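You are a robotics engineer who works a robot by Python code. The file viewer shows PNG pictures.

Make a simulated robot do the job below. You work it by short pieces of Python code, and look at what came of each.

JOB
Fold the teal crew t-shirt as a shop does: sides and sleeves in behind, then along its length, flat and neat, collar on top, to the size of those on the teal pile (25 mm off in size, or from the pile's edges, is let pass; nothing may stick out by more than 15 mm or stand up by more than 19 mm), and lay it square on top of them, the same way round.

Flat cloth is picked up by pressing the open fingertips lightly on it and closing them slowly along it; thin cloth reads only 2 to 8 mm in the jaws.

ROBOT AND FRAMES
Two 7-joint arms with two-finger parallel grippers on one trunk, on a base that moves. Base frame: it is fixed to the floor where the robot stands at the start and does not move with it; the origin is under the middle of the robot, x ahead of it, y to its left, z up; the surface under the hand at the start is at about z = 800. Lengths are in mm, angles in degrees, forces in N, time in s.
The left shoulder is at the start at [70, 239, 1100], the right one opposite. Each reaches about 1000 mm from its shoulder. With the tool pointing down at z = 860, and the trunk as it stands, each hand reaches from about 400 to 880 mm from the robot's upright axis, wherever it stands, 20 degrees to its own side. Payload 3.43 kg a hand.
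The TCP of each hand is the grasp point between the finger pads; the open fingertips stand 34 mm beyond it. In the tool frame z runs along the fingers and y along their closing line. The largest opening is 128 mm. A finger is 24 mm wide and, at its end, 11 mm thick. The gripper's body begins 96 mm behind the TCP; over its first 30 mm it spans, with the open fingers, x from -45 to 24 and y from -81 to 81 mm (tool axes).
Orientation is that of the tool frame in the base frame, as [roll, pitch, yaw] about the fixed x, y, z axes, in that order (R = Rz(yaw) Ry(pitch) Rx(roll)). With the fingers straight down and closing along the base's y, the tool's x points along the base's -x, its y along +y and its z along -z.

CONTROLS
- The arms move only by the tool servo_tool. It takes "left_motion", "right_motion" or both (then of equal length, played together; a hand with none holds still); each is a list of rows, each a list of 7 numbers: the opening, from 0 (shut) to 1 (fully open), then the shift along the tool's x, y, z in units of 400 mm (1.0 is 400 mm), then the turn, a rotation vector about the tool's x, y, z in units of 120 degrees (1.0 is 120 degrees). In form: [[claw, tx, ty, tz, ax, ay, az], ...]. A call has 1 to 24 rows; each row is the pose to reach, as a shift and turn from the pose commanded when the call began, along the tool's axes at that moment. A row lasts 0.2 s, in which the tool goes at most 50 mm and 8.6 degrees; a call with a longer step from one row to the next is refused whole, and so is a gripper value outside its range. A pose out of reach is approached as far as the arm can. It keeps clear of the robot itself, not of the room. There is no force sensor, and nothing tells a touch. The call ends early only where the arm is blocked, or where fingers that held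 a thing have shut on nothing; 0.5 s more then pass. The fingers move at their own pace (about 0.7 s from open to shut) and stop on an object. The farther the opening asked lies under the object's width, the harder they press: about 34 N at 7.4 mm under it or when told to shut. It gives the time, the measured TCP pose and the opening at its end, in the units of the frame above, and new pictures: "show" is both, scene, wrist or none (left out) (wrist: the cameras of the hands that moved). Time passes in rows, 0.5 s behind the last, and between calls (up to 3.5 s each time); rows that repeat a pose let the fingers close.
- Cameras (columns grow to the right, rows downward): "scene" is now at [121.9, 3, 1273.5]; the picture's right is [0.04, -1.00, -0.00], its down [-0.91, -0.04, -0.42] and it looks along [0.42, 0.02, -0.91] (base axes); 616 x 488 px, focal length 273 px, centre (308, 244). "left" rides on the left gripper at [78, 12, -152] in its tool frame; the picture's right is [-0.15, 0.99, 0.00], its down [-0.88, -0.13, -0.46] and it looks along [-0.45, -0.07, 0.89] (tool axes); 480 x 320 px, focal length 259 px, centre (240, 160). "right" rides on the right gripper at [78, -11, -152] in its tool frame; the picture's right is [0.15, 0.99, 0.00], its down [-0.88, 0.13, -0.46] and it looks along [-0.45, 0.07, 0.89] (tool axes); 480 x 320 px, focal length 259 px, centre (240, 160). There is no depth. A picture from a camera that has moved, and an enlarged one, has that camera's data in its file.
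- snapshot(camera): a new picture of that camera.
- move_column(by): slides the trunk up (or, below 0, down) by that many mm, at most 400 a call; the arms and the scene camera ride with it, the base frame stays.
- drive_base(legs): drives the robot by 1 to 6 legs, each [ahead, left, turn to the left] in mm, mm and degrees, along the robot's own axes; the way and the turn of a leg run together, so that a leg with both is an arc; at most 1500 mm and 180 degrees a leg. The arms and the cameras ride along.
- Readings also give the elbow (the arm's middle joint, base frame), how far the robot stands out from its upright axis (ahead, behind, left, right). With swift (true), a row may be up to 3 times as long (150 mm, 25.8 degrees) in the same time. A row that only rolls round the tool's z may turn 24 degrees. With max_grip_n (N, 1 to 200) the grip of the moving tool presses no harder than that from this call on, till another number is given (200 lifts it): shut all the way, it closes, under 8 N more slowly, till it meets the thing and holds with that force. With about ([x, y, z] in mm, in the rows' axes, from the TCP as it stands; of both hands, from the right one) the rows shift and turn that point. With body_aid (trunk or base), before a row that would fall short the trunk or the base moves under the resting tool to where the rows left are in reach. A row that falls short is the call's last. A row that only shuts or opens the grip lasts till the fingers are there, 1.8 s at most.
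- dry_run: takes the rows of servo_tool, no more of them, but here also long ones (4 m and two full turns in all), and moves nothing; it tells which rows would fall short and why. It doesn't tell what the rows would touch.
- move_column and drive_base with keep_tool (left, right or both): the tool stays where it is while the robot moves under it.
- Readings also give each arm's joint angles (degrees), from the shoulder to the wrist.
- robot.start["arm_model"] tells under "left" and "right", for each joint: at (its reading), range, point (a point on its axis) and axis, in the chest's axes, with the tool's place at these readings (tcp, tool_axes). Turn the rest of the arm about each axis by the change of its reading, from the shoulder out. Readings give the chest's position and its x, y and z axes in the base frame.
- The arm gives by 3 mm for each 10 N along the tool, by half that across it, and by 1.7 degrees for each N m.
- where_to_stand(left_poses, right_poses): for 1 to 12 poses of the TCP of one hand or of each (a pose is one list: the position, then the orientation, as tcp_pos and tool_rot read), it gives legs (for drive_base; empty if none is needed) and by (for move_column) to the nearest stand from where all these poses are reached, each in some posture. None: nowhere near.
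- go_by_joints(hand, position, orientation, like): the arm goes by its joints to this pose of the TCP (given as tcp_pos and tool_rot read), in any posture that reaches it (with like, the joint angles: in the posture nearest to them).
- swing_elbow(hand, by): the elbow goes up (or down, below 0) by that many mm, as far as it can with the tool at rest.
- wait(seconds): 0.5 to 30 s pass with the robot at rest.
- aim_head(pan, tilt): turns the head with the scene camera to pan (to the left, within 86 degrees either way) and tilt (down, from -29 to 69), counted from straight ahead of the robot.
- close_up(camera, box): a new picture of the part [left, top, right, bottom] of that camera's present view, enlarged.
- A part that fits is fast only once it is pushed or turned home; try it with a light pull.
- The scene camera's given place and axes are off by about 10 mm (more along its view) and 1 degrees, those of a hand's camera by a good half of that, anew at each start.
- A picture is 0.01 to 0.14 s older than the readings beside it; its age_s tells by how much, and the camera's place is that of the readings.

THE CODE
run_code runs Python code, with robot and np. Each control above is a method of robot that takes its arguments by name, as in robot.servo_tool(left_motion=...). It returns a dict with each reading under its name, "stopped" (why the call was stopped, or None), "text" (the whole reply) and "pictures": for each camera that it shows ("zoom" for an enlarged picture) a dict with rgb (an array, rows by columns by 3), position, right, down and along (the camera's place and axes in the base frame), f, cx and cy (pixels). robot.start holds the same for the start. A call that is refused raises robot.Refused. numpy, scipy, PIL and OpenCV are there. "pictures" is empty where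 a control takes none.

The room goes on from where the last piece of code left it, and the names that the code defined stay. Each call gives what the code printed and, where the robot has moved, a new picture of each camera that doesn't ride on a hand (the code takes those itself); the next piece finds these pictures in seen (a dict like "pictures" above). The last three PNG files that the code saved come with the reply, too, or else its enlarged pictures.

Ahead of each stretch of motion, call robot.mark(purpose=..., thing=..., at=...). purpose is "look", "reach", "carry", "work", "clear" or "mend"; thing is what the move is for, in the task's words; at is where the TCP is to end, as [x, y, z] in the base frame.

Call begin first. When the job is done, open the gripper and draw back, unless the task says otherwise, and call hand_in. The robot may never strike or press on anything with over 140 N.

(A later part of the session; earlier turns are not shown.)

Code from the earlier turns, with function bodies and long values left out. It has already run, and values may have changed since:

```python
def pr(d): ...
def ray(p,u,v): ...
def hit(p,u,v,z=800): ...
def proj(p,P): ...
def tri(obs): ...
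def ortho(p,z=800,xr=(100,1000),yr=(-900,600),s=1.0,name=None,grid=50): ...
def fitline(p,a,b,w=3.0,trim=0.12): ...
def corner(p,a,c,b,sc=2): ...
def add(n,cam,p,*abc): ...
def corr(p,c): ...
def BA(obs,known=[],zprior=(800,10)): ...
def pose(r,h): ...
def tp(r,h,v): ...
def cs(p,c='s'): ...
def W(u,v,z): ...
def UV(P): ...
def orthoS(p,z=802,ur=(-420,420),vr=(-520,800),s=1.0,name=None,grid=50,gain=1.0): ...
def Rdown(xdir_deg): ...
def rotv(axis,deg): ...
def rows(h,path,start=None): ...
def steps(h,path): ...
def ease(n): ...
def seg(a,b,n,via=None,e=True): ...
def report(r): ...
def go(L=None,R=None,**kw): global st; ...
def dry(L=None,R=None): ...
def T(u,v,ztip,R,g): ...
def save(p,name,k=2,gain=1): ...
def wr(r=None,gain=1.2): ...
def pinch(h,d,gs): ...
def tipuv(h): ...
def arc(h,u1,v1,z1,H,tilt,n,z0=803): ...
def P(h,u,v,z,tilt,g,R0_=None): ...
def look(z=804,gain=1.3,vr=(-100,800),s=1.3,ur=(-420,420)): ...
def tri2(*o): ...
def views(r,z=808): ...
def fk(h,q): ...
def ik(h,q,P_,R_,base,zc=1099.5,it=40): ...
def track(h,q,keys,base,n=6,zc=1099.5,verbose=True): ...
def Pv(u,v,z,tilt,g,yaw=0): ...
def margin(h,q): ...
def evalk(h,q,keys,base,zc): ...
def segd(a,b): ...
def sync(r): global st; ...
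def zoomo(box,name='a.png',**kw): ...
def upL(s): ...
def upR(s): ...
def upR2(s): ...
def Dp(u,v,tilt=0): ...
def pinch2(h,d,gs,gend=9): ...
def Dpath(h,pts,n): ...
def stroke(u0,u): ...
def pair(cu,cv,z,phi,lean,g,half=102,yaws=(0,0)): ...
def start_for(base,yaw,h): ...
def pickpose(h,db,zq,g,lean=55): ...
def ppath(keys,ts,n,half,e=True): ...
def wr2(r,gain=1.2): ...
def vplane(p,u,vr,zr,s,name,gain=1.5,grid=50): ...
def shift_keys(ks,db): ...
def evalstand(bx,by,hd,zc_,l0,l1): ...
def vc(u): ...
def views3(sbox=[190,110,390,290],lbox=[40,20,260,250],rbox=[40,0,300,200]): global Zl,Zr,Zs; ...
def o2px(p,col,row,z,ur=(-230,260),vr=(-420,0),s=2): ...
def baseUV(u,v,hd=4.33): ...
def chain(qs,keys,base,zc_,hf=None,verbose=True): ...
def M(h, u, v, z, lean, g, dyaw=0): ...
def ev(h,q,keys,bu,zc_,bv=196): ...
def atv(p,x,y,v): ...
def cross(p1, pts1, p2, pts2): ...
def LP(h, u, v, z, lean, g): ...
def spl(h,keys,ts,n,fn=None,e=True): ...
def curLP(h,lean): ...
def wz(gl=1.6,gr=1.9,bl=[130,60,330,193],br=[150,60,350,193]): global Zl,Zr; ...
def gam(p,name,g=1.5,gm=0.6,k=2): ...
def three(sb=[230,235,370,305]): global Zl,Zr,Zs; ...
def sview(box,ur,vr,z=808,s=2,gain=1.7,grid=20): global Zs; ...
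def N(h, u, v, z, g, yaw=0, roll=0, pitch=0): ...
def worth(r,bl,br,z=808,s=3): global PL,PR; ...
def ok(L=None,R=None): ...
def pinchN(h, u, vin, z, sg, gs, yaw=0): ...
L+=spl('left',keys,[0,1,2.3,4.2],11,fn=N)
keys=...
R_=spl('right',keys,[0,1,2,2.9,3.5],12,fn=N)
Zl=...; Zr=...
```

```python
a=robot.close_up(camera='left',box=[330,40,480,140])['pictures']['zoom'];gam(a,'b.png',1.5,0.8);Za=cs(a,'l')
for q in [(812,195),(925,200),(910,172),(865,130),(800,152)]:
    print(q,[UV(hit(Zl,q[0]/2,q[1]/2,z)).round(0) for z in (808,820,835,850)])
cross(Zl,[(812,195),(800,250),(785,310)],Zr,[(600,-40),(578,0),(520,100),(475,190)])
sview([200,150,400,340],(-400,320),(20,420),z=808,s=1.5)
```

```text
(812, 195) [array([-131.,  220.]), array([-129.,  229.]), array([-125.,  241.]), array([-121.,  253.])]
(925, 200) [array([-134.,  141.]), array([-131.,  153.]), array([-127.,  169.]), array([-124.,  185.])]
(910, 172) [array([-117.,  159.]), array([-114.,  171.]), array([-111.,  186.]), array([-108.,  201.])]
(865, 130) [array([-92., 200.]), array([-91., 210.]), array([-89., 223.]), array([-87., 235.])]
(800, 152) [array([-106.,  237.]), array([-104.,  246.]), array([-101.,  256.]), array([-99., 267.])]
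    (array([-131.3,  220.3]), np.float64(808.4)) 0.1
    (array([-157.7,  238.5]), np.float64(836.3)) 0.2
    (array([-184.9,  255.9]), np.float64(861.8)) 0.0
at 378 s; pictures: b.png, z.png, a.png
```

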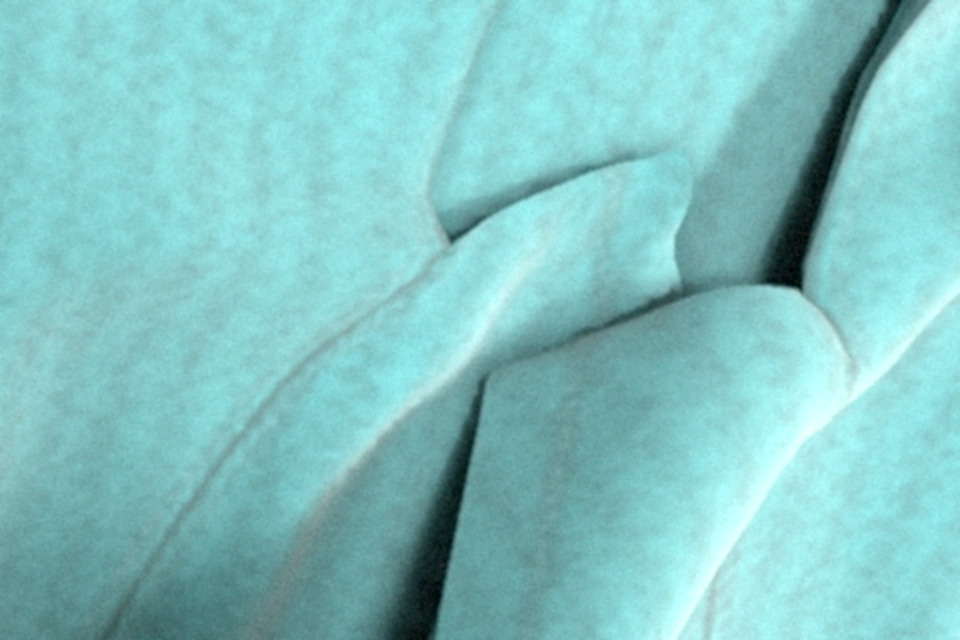

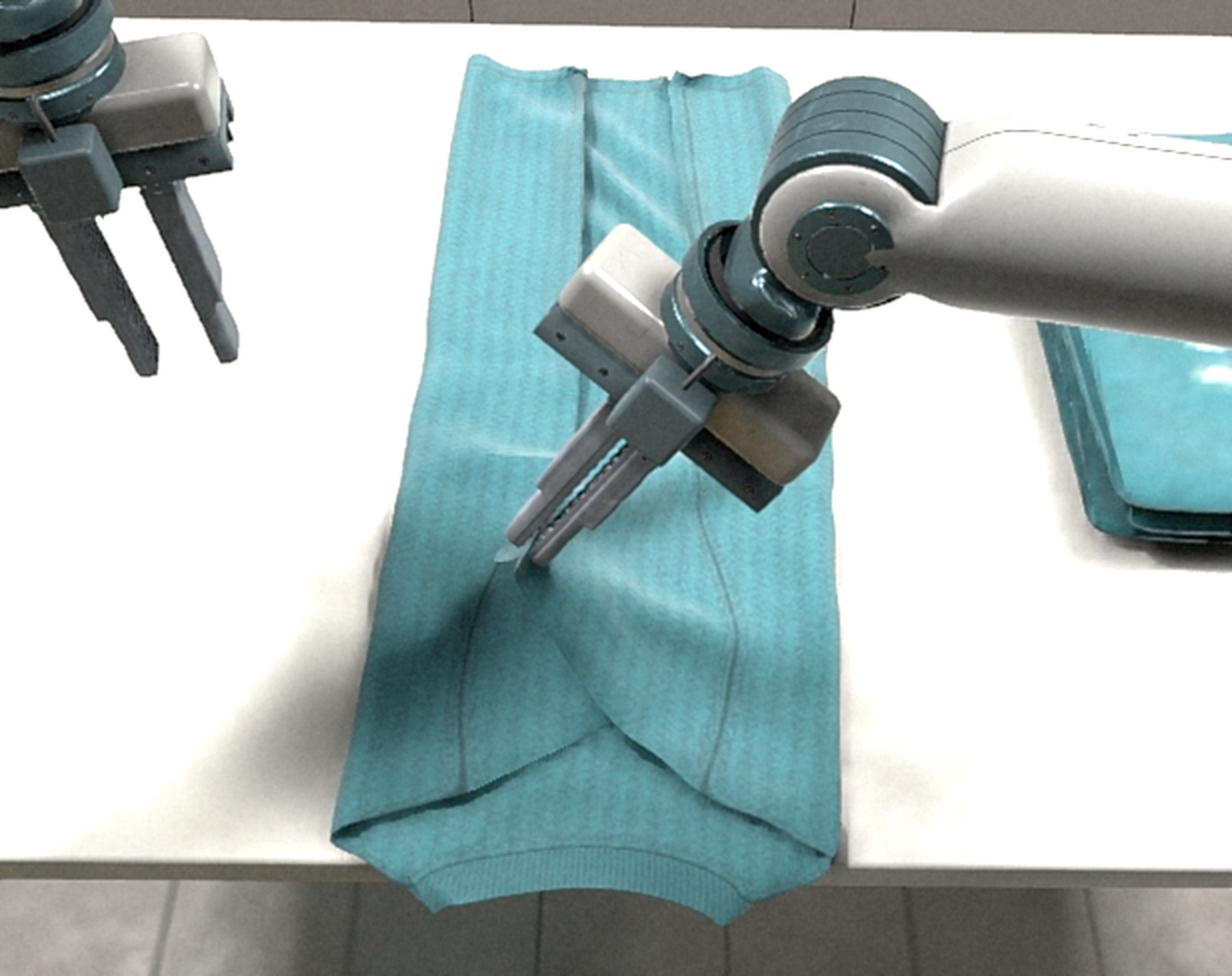

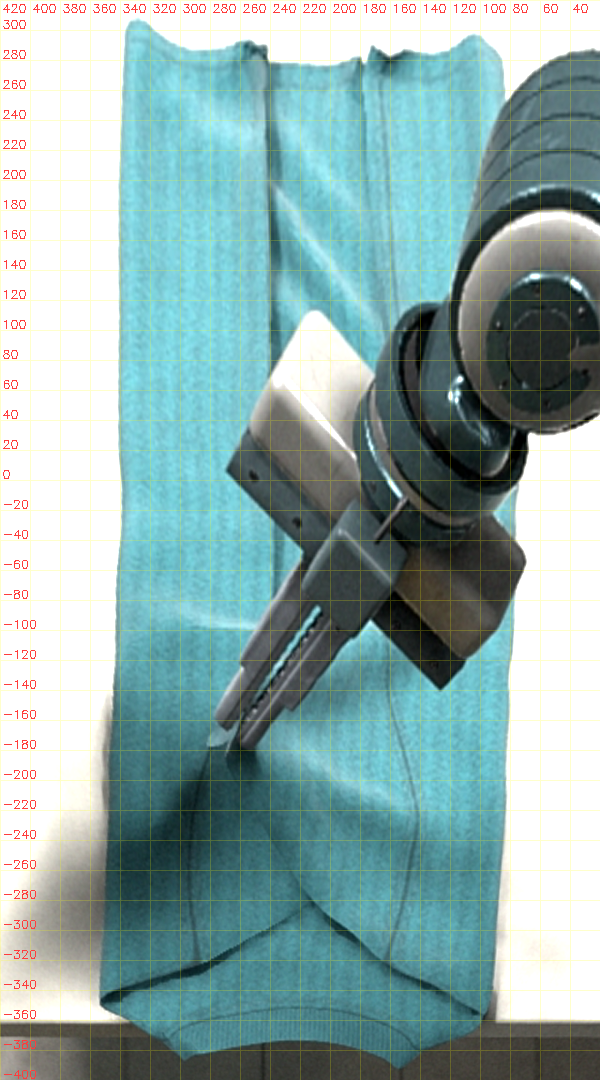

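```python
keys=[(-223,252,897,0,-25,30),(-213,254,907,0,-28,31),(-204,260,899,0,-31,32),(-203,268,880,0,-33,32),(-209,275,856,0,-33,30)]
R_=spl('right',keys,[0,1,2,3,4],8,fn=N)
if ok(None,R_):
    r=go(None,R_,show='wrist')
    gam(r['pictures']['right'],'b.png',1.5,0.8);Zr=cs(r['pictures']['right'],'r')
    a=robot.close_up(camera='left',box=[300,40,480,210])['pictures']['zoom'];gam(a,'l.png',1.5,0.8);Zl=cs(a,'l')
    z=robot.close_up(camera='scene',box=[230,205,380,330])['pictures']['zoom'];gam(z,'z.png',2.0,0.7);Zs=cs(z)
```

```text
[(np.float64(13.8), np.float64(2.1))]
every row is in reach
left tip uvz [-129.5  440. ] 929.3 err [ 0.6  0.1 -0.7] ang 0.2 grip 31.1 J [77.7, 42.8, -84.2, 93.7, 84.0, -84.1, -119.5]
right tip uvz [-208.   275.3] 855.5 err [ 1.   0.3 -0.5] ang 0.1 grip 4.1 J [66.7, 22.5, -87.7, 97.5, 76.3, -57.2, -74.6]
t 379.6 stopped None base [-266.8, -198.1, 4.3] chest [-256.2, -196.0, 1286.6]
at 380 s; pictures: scene, b.png, l.png, z.png
```

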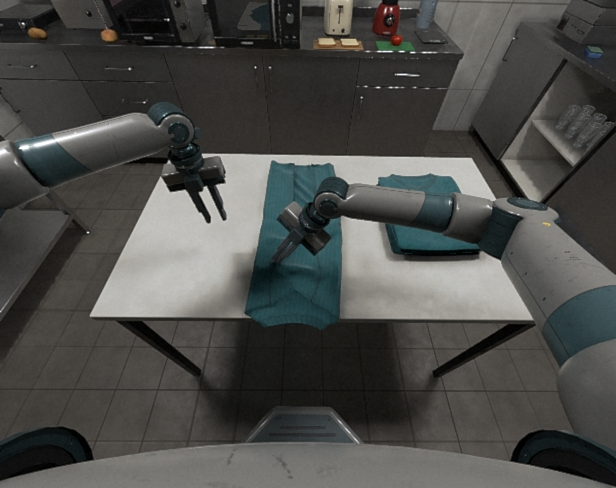

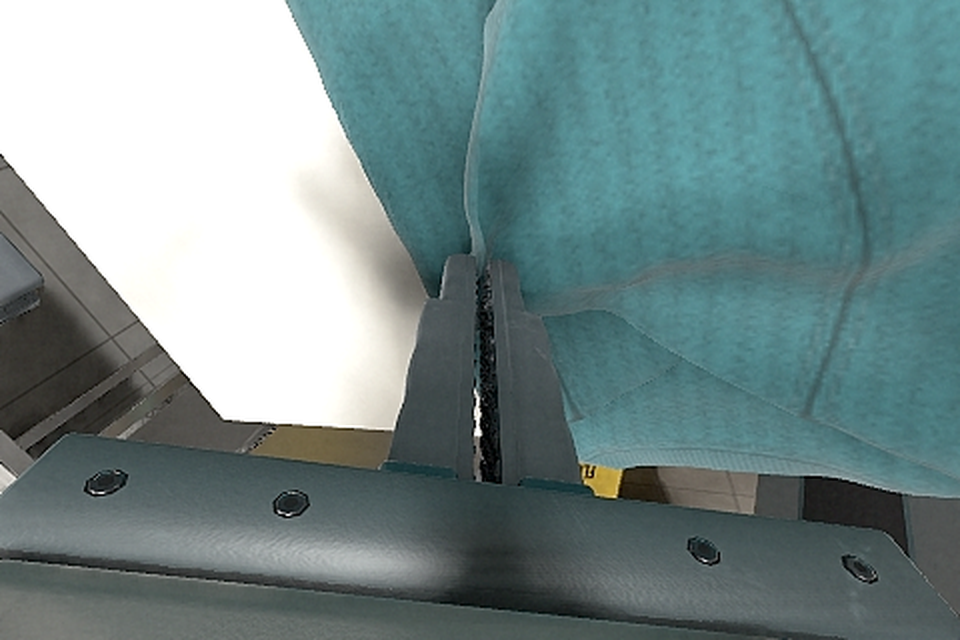

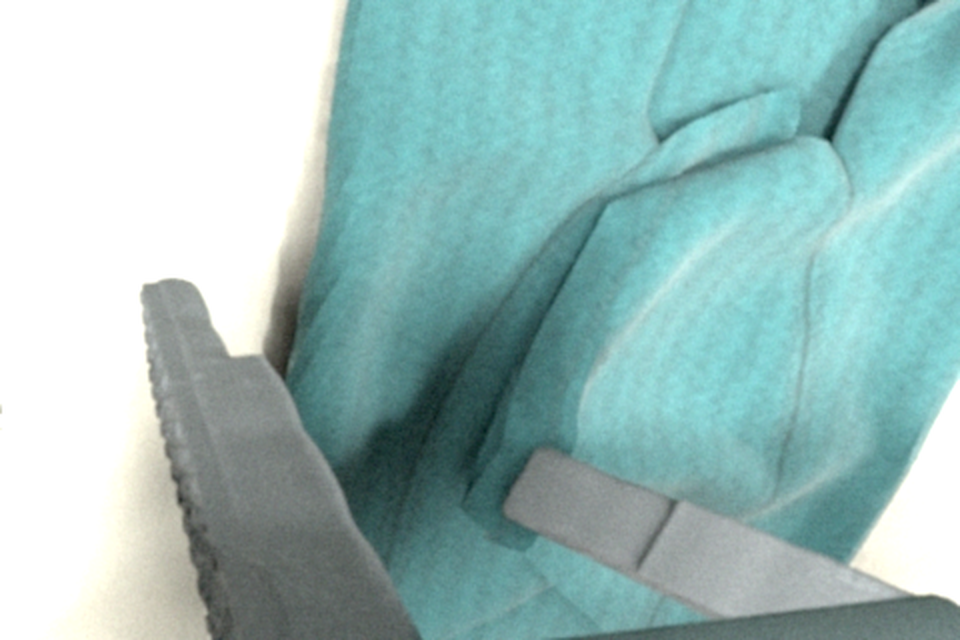

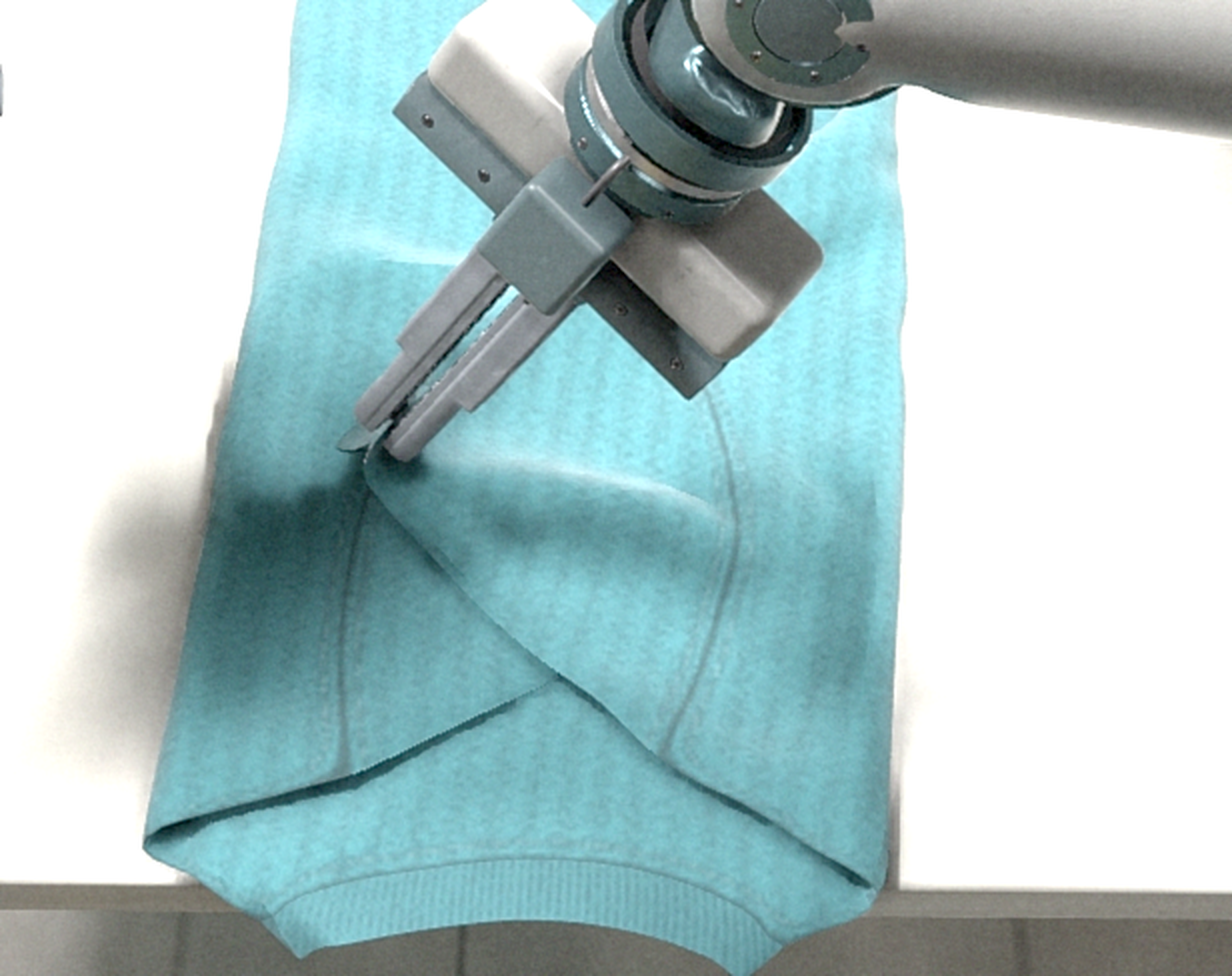

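```python
for q in [(608,203),(832,140),(770,92),(660,140)]:
    print(q,[UV(hit(Zl,q[0]/2,q[1]/2,z)).round(0) for z in (808,820,835)])
keys=[(-209,275,856,0,-33,30),(-219,278,838,0,-33,27),(-226,280,823,0,-33,24)]
R_=spl('right',keys,[0,1,2],5,fn=N)
if ok(None,R_):
    r=go(None,R_,show='wrist')
    gam(r['pictures']['right'],'b.png',1.5,0.8);Zr=cs(r['pictures']['right'],'r')
    a=robot.close_up(camera='left',box=[300,40,480,210])['pictures']['zoom'];gam(a,'l.png',1.5,0.8);Zl=cs(a,'l')
    z=robot.close_up(camera='scene',box=[230,205,380,330])['pictures']['zoom'];gam(z,'z.png',2.0,0.7);Zs=cs(z)
```

```text
(608, 203) [array([-127.,  248.]), array([-124.,  256.]), array([-121.,  266.])]
(832, 140) [array([-106.,  176.]), array([-104.,  187.]), array([-102.,  201.])]
(770, 92) [array([-92., 204.]), array([-90., 214.]), array([-88., 227.])]
(660, 140) [array([-107.,  236.]), array([-105.,  245.]), array([-102.,  256.])]
[(np.float64(9.8), np.float64(1.6))]
every row is in reach
left tip uvz [-129.5  439.9] 929.3 err [ 0.6 -0.  -0.7] ang 0.2 grip 31.1 J [77.7, 42.8, -84.2, 93.7, 84.1, -84.1, -119.5]
right tip uvz [-225.1  280.3] 822.2 err [ 0.9  0.3 -0.8] ang 0.2 grip 4.1 J [66.3, 19.0, -91.0, 96.7, 71.5, -60.6, -69.5]
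t 381.6 stopped None base [-266.8, -198.1, 4.3] chest [-256.3, -196.0, 1286.6]
at 382 s; pictures: scene, b.png, l.png, z.png
```

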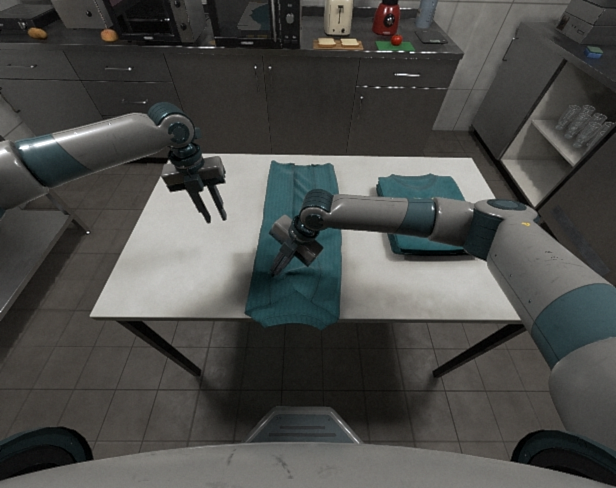

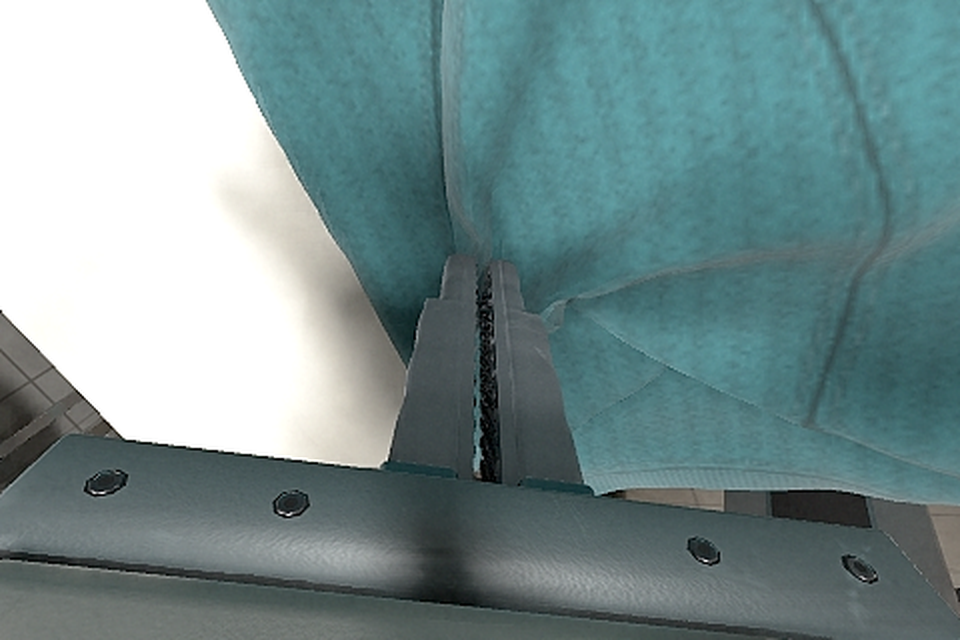

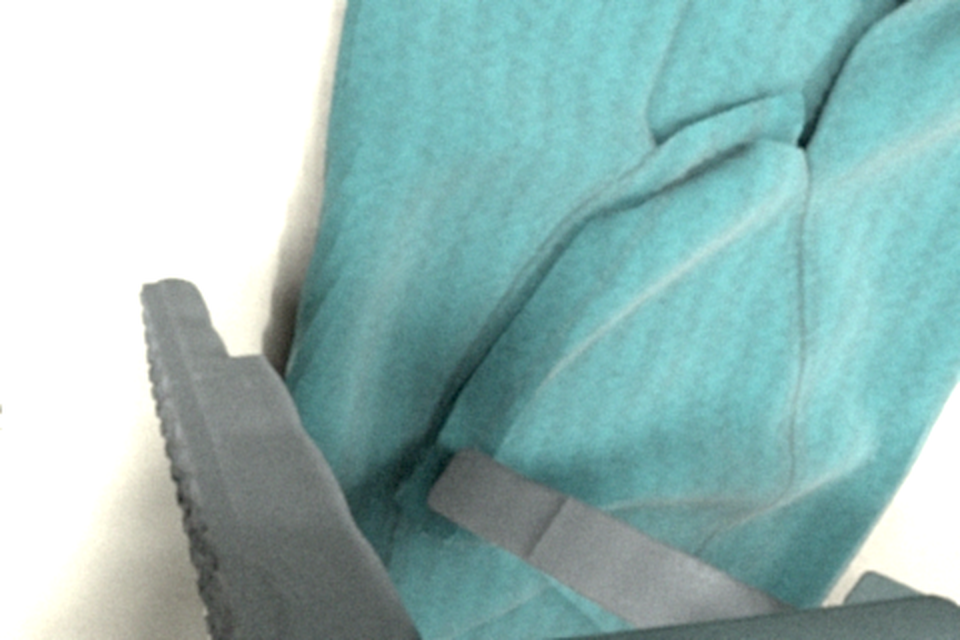

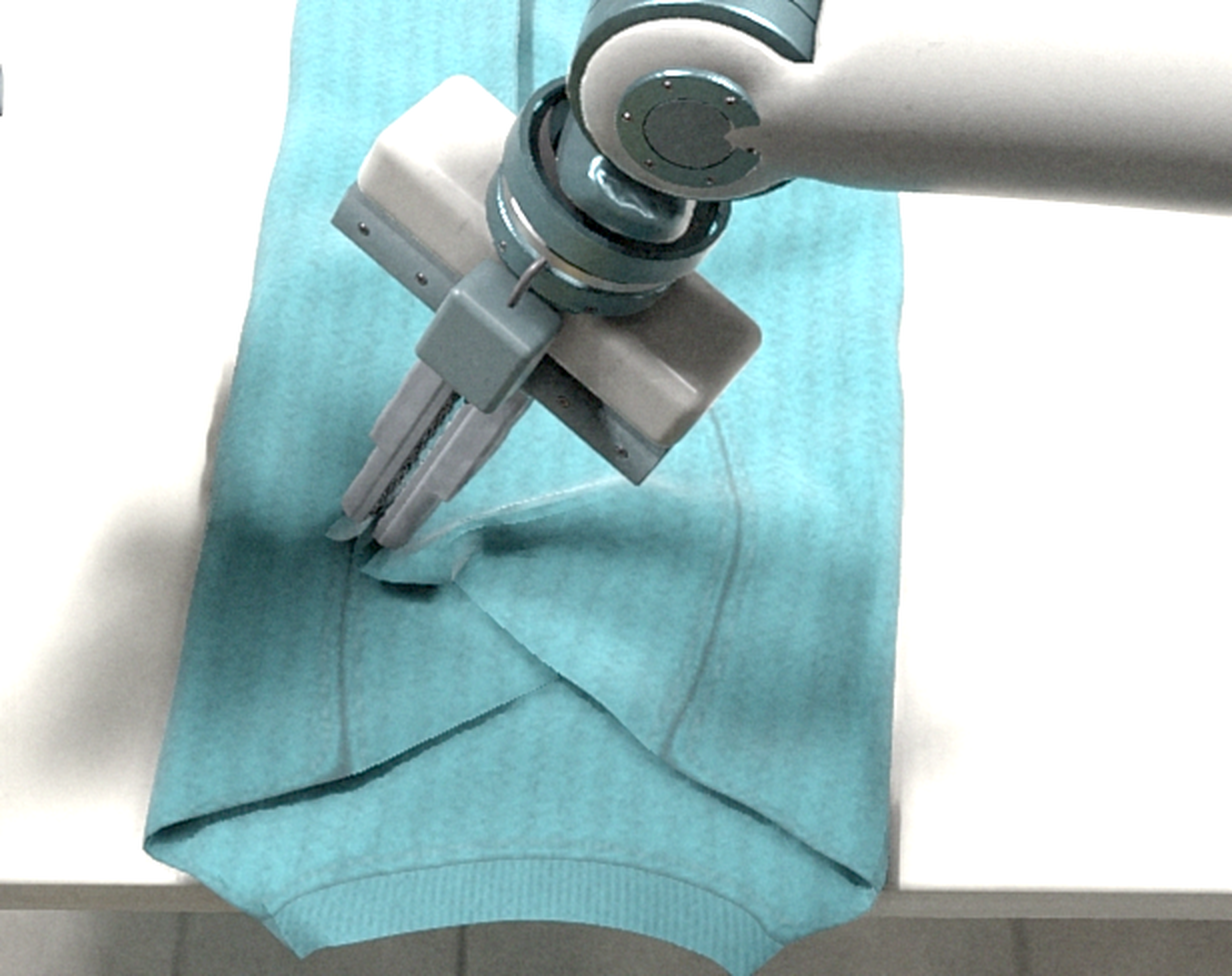

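```python
R_=[N('right',-221,283,823,0,-33,22),N('right',-214,286,822,0,-33,19),N('right',-211,287,821,0,-33,16)]+[N('right',-211,287+d,821,g,-33,15) for g,d in ((10,0),(20,2),(26,4))]
keys=[(-211,291,821,26,-33,15),(-209,292,850,27,-33,15),(-180,200,905,29,-25,10),(-130,20,930,30,-10,5)]
R_+=spl('right',keys,[0,1,2.4,4.6],13,fn=N)
robot.mark(purpose='clear',thing='right sleeve of the teal crew t-shirt',at=list(R_[-1][0]))
if ok(None,R_):
    r=go(None,R_,show='wrist')
    gam(r['pictures']['right'],'b.png',1.5,0.8);Zr=cs(r['pictures']['right'],'r')
    sview([200,150,400,340],(-400,320),(20,420),z=808,s=1.5)
```

```text
[(np.float64(45.3), np.float64(4.1))]
every row is in reach
left tip uvz [-129.4  439.5] 929.3 err [ 0.8 -0.4 -0.7] ang 0.2 grip 31.1 J [77.7, 42.9, -84.2, 93.7, 84.0, -84.0, -119.5]
right tip uvz [-129.5   19.9] 929.4 err [ 0.5 -0.2 -0.6] ang 0.3 grip 29.2 J [82.1, 36.2, -91.1, 93.5, 85.9, -80.0, -112.9]
t 386.7 stopped None base [-266.8, -198.1, 4.3] chest [-256.1, -196.8, 1287.3]
at 387 s; pictures: scene, b.png, z.png, a.png
```

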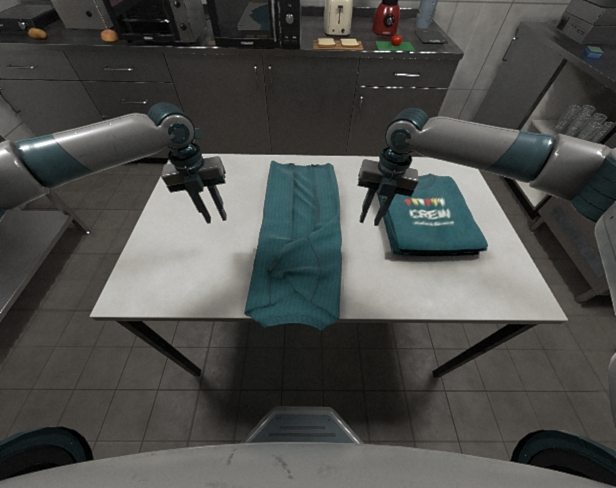

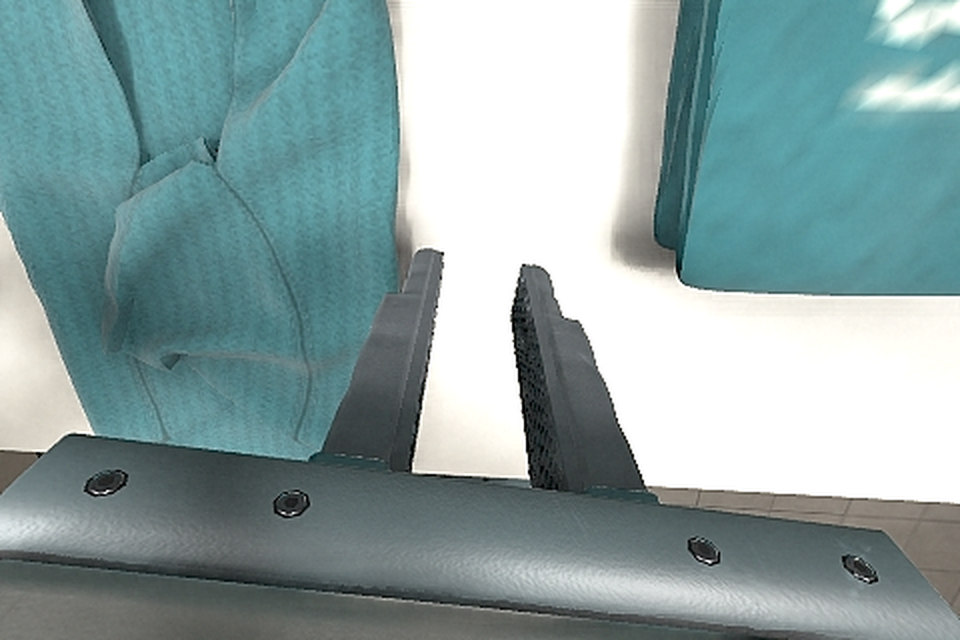

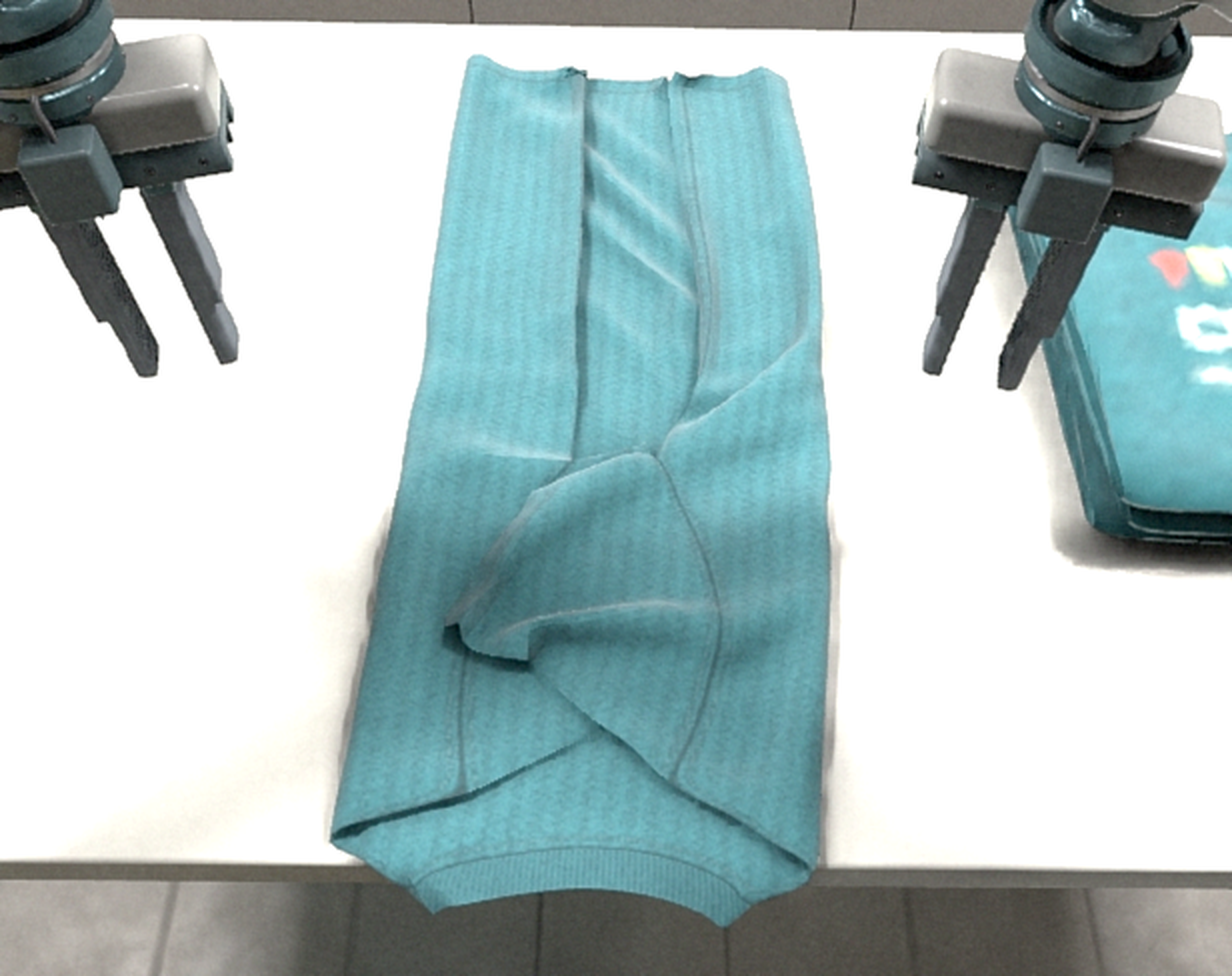

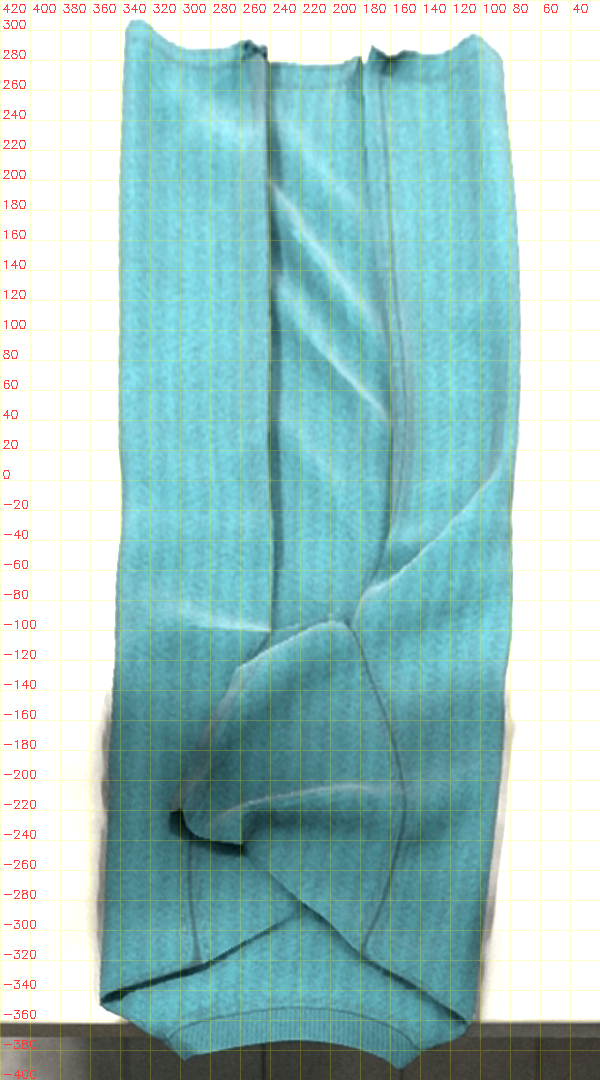

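```python
robot.mark(purpose='mend',thing='right shoulder fold of the teal crew t-shirt',at=list(N('right',-298,163,806.8,24,yaw=-110)[0]))
keys=[(-130,20,930,30,-10,5),(-220,95,905,27,-60,3),(-288,153,858,24,-102,0),(-298,163,826,24,-110,0),(-298,163,806.8,24,-110,0)]
R_=spl('right',keys,[0,2.2,4.1,5,5.7],19,fn=N,e=False)
R2=[N('right',-298,163,806.8,g,-110) for g in (19,14,9,4,0,0)]
if ok(None,R_):
    r=go(None,R_)
    r=go(None,R2,show='wrist',max_grip_n=12)
    gam(r['pictures']['right'],'b.png',1.5,0.8);Zr=cs(r['pictures']['right'],'r')
    z=robot.close_up(camera='scene',box=[230,205,380,330])['pictures']['zoom'];gam(z,'z.png',2.0,0.7);Zs=cs(z)
```

```text
[(np.float64(18.2), np.float64(7.6))]
every row is in reach
left tip uvz [-129.4  440.3] 929.1 err [ 0.7  0.4 -0.9] ang 0.2 grip 31.1 J [77.7, 42.8, -84.2, 93.6, 84.1, -84.1, -119.6]
right tip uvz [-297.9  163.4] 806.6 err [ 0.2  0.5 -0.2] ang 0.3 grip 22.9 J [67.2, 21.6, -95.8, 110.3, 65.0, -84.6, 20.8]
t 391.4 stopped None base [-266.8, -198.1, 4.3] chest [-256.5, -196.2, 1286.4]
left tip uvz [-129.4  440.3] 929.2 err [ 0.7  0.4 -0.8] ang 0.2 grip 31.1 J [77.7, 42.8, -84.2, 93.6, 84.1, -84.1, -119.6]
right tip uvz [-297.9  162.7] 806.5 err [ 0.2 -0.4 -0.3] ang 0.2 grip 0.0 J [67.1, 21.8, -95.8, 110.5, 64.8, -84.4, 20.7]
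t 398.6 stopped None base [-266.8, -198.1, 4.3] chest [-256.5, -196.1, 1286.4]
at 399 s; pictures: scene, b.png, z.png
```

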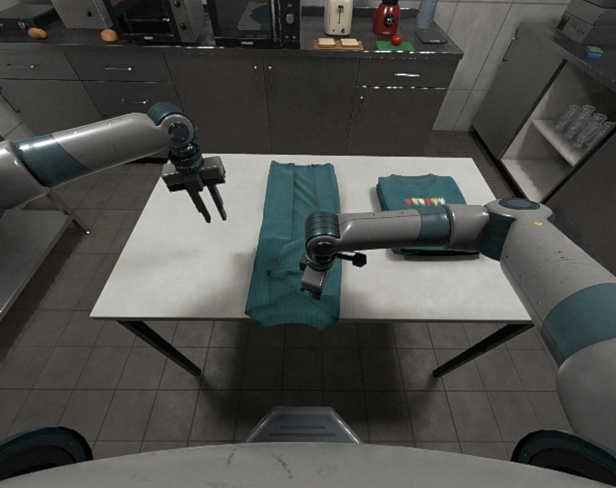

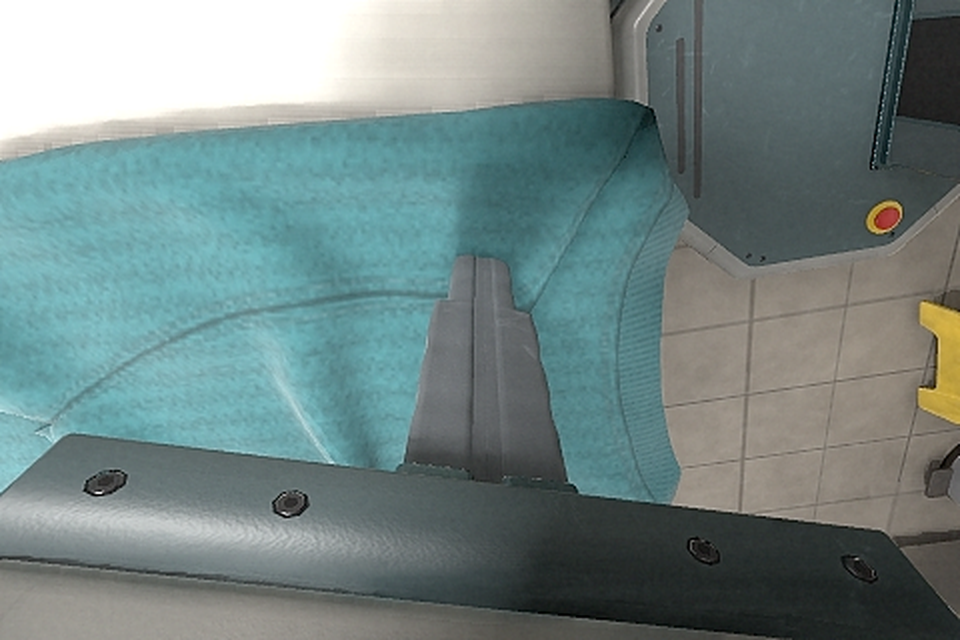

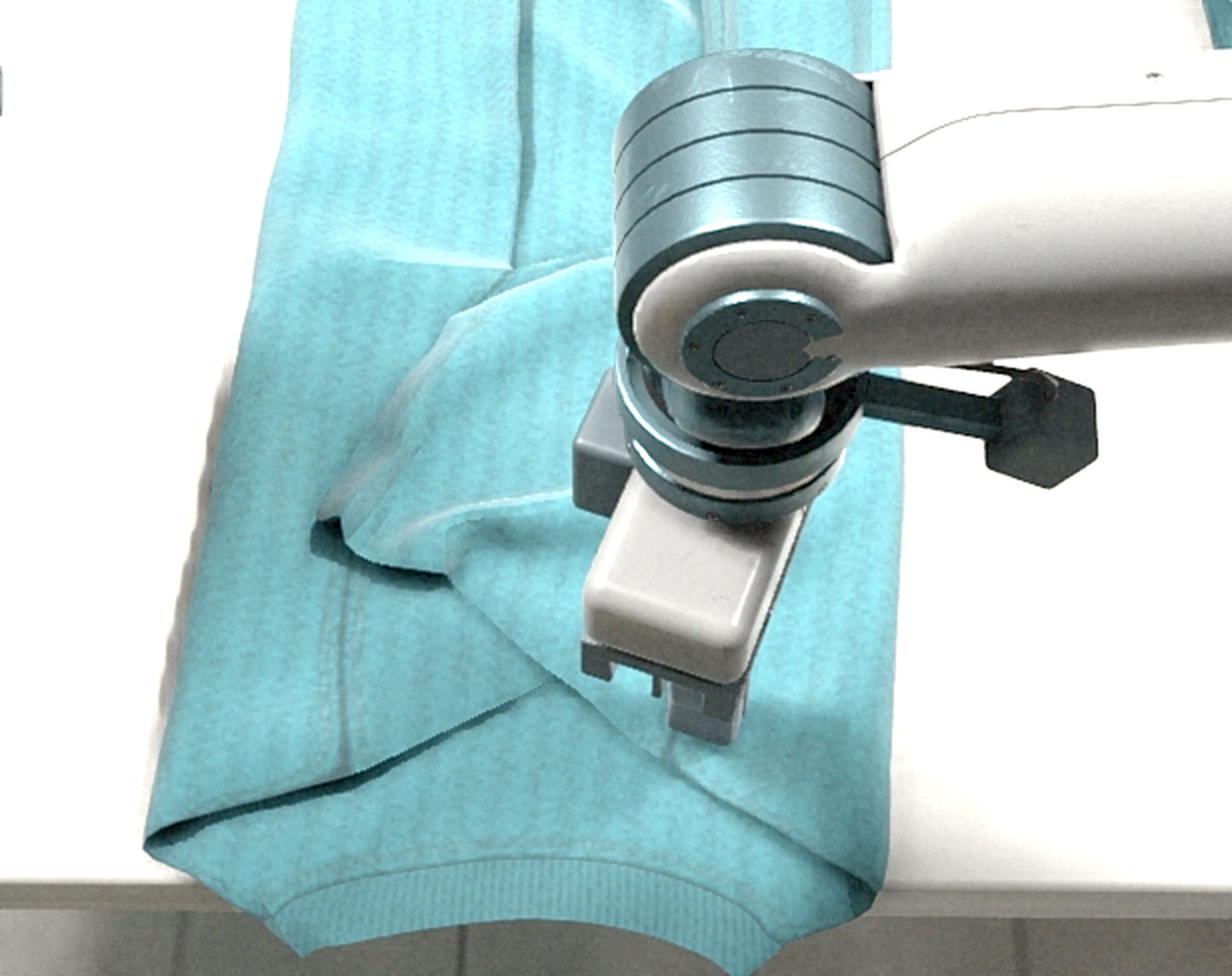

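```python
R_=[N('right',-298,163,811,8,-110),N('right',-298,163,812,20,-110),N('right',-297,163,809,26,-110),N('right',-297,163,804.8,26,-110)]+[N('right',-297,163,804.8,g,-110) for g in (20,14,8,0,0)]
if ok(None,R_):
    r=go(None,R_,show='wrist',max_grip_n=12)
    gam(r['pictures']['right'],'b.png',1.5,0.8);Zr=cs(r['pictures']['right'],'r')
    z=robot.close_up(camera='scene',box=[230,205,380,330])['pictures']['zoom'];gam(z,'z.png',2.0,0.7);Zs=cs(z)
```

```text
[(np.float64(4.2), np.float64(0.0))]
every row is in reach
left tip uvz [-129.5  440.2] 929.2 err [ 0.6  0.3 -0.8] ang 0.2 grip 31.1 J [77.7, 42.8, -84.2, 93.6, 84.1, -84.1, -119.6]
right tip uvz [-296.   162.9] 805.5 err [1.  0.1 0.7] ang 0.2 grip 2.2 J [67.1, 21.6, -95.7, 110.0, 64.8, -84.6, 20.5]
t 406.7 stopped None base [-266.8, -198.1, 4.3] chest [-256.8, -196.2, 1286.3]
at 407 s; pictures: scene, b.png, z.png
```

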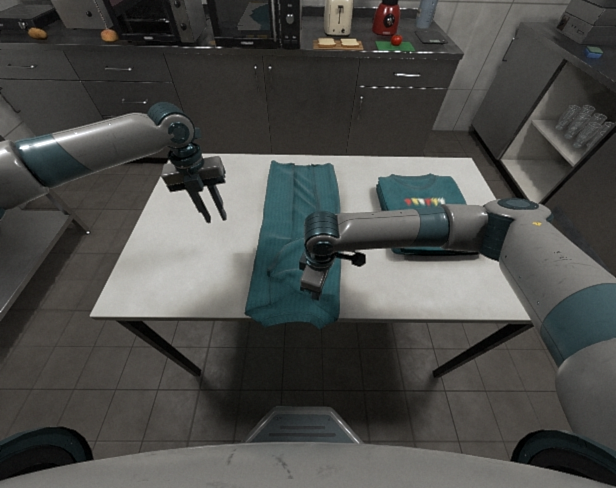

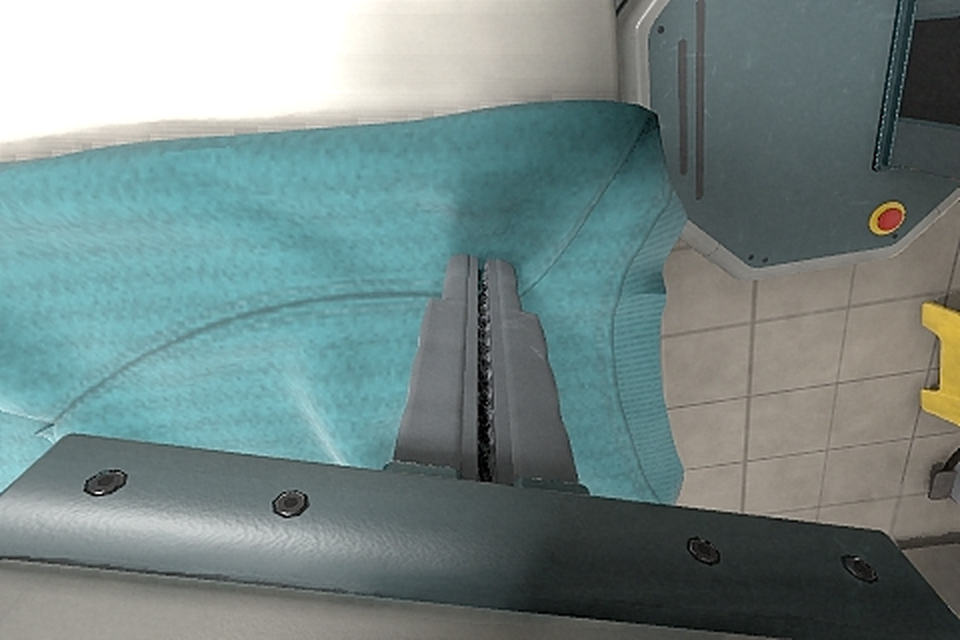

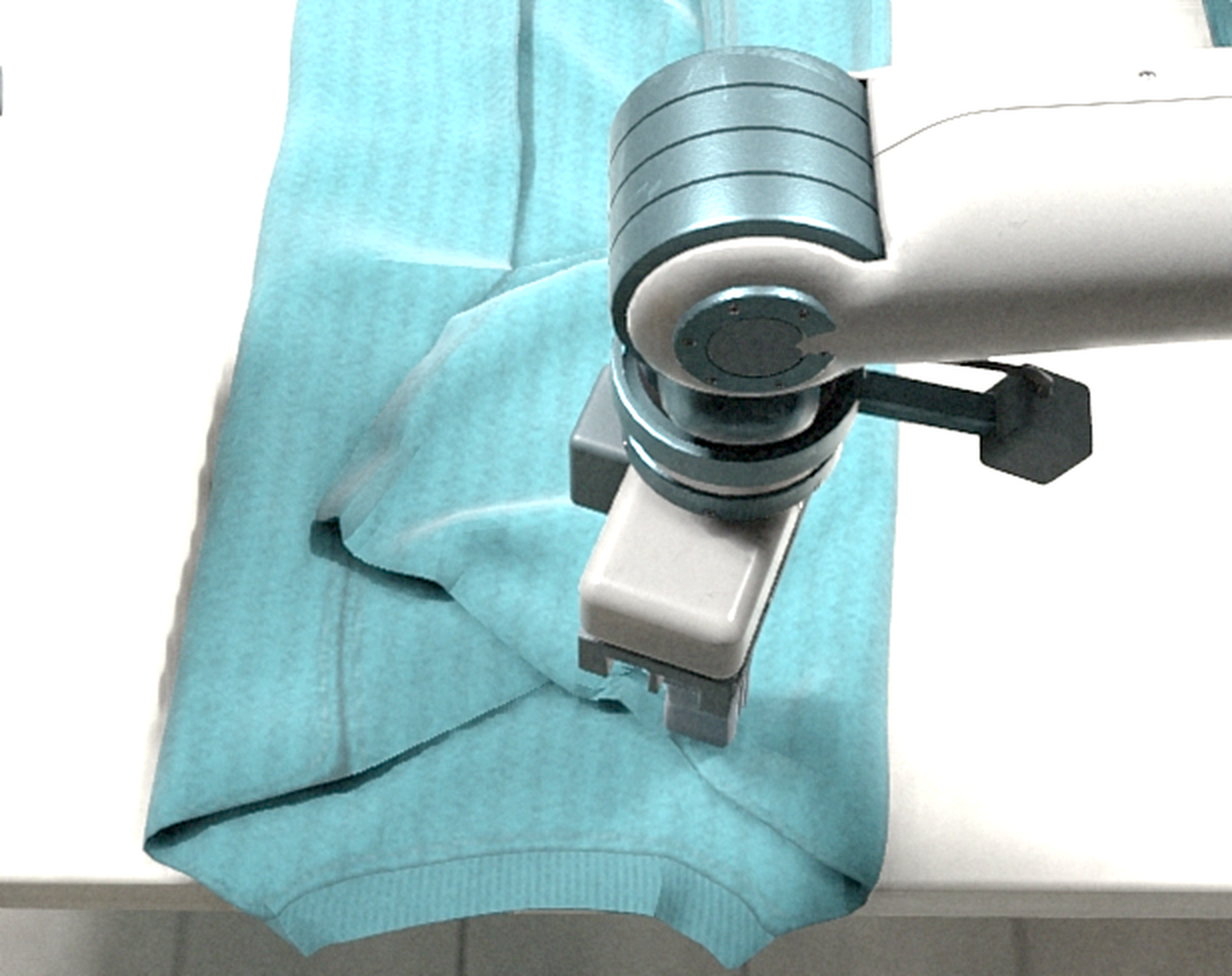

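```python
keys=[(-297,163,804.8,0,-110,0),(-297,160,820,0,-110,0),(-298,152,830,0,-110,0),(-300,144,822,0,-110,0)]
R_=spl('right',keys,[0,1,2,3],6,fn=N)
if ok(None,R_):
    r=go(None,R_,show='wrist')
    gam(r['pictures']['right'],'b.png',1.5,0.8);Zr=cs(r['pictures']['right'],'r')
    sview([230,205,380,330],(-410,-60),(40,400),z=808,s=2.4)
```

```text
[(np.float64(9.6), np.float64(0.0))]
every row is in reach
left tip uvz [-129.4  440.1] 929.3 err [ 0.7  0.2 -0.7] ang 0.2 grip 31.1 J [77.7, 42.8, -84.2, 93.7, 84.1, -84.1, -119.5]
right tip uvz [-300.   143.7] 820.9 err [ 0.  -0.2 -1.1] ang 0.2 grip 2.2 J [68.0, 24.4, -94.9, 113.4, 65.8, -85.6, 20.6]
t 408.4 stopped None base [-266.8, -198.1, 4.3] chest [-256.5, -196.4, 1286.4]
at 409 s; pictures: scene, b.png, z.png, a.png
```

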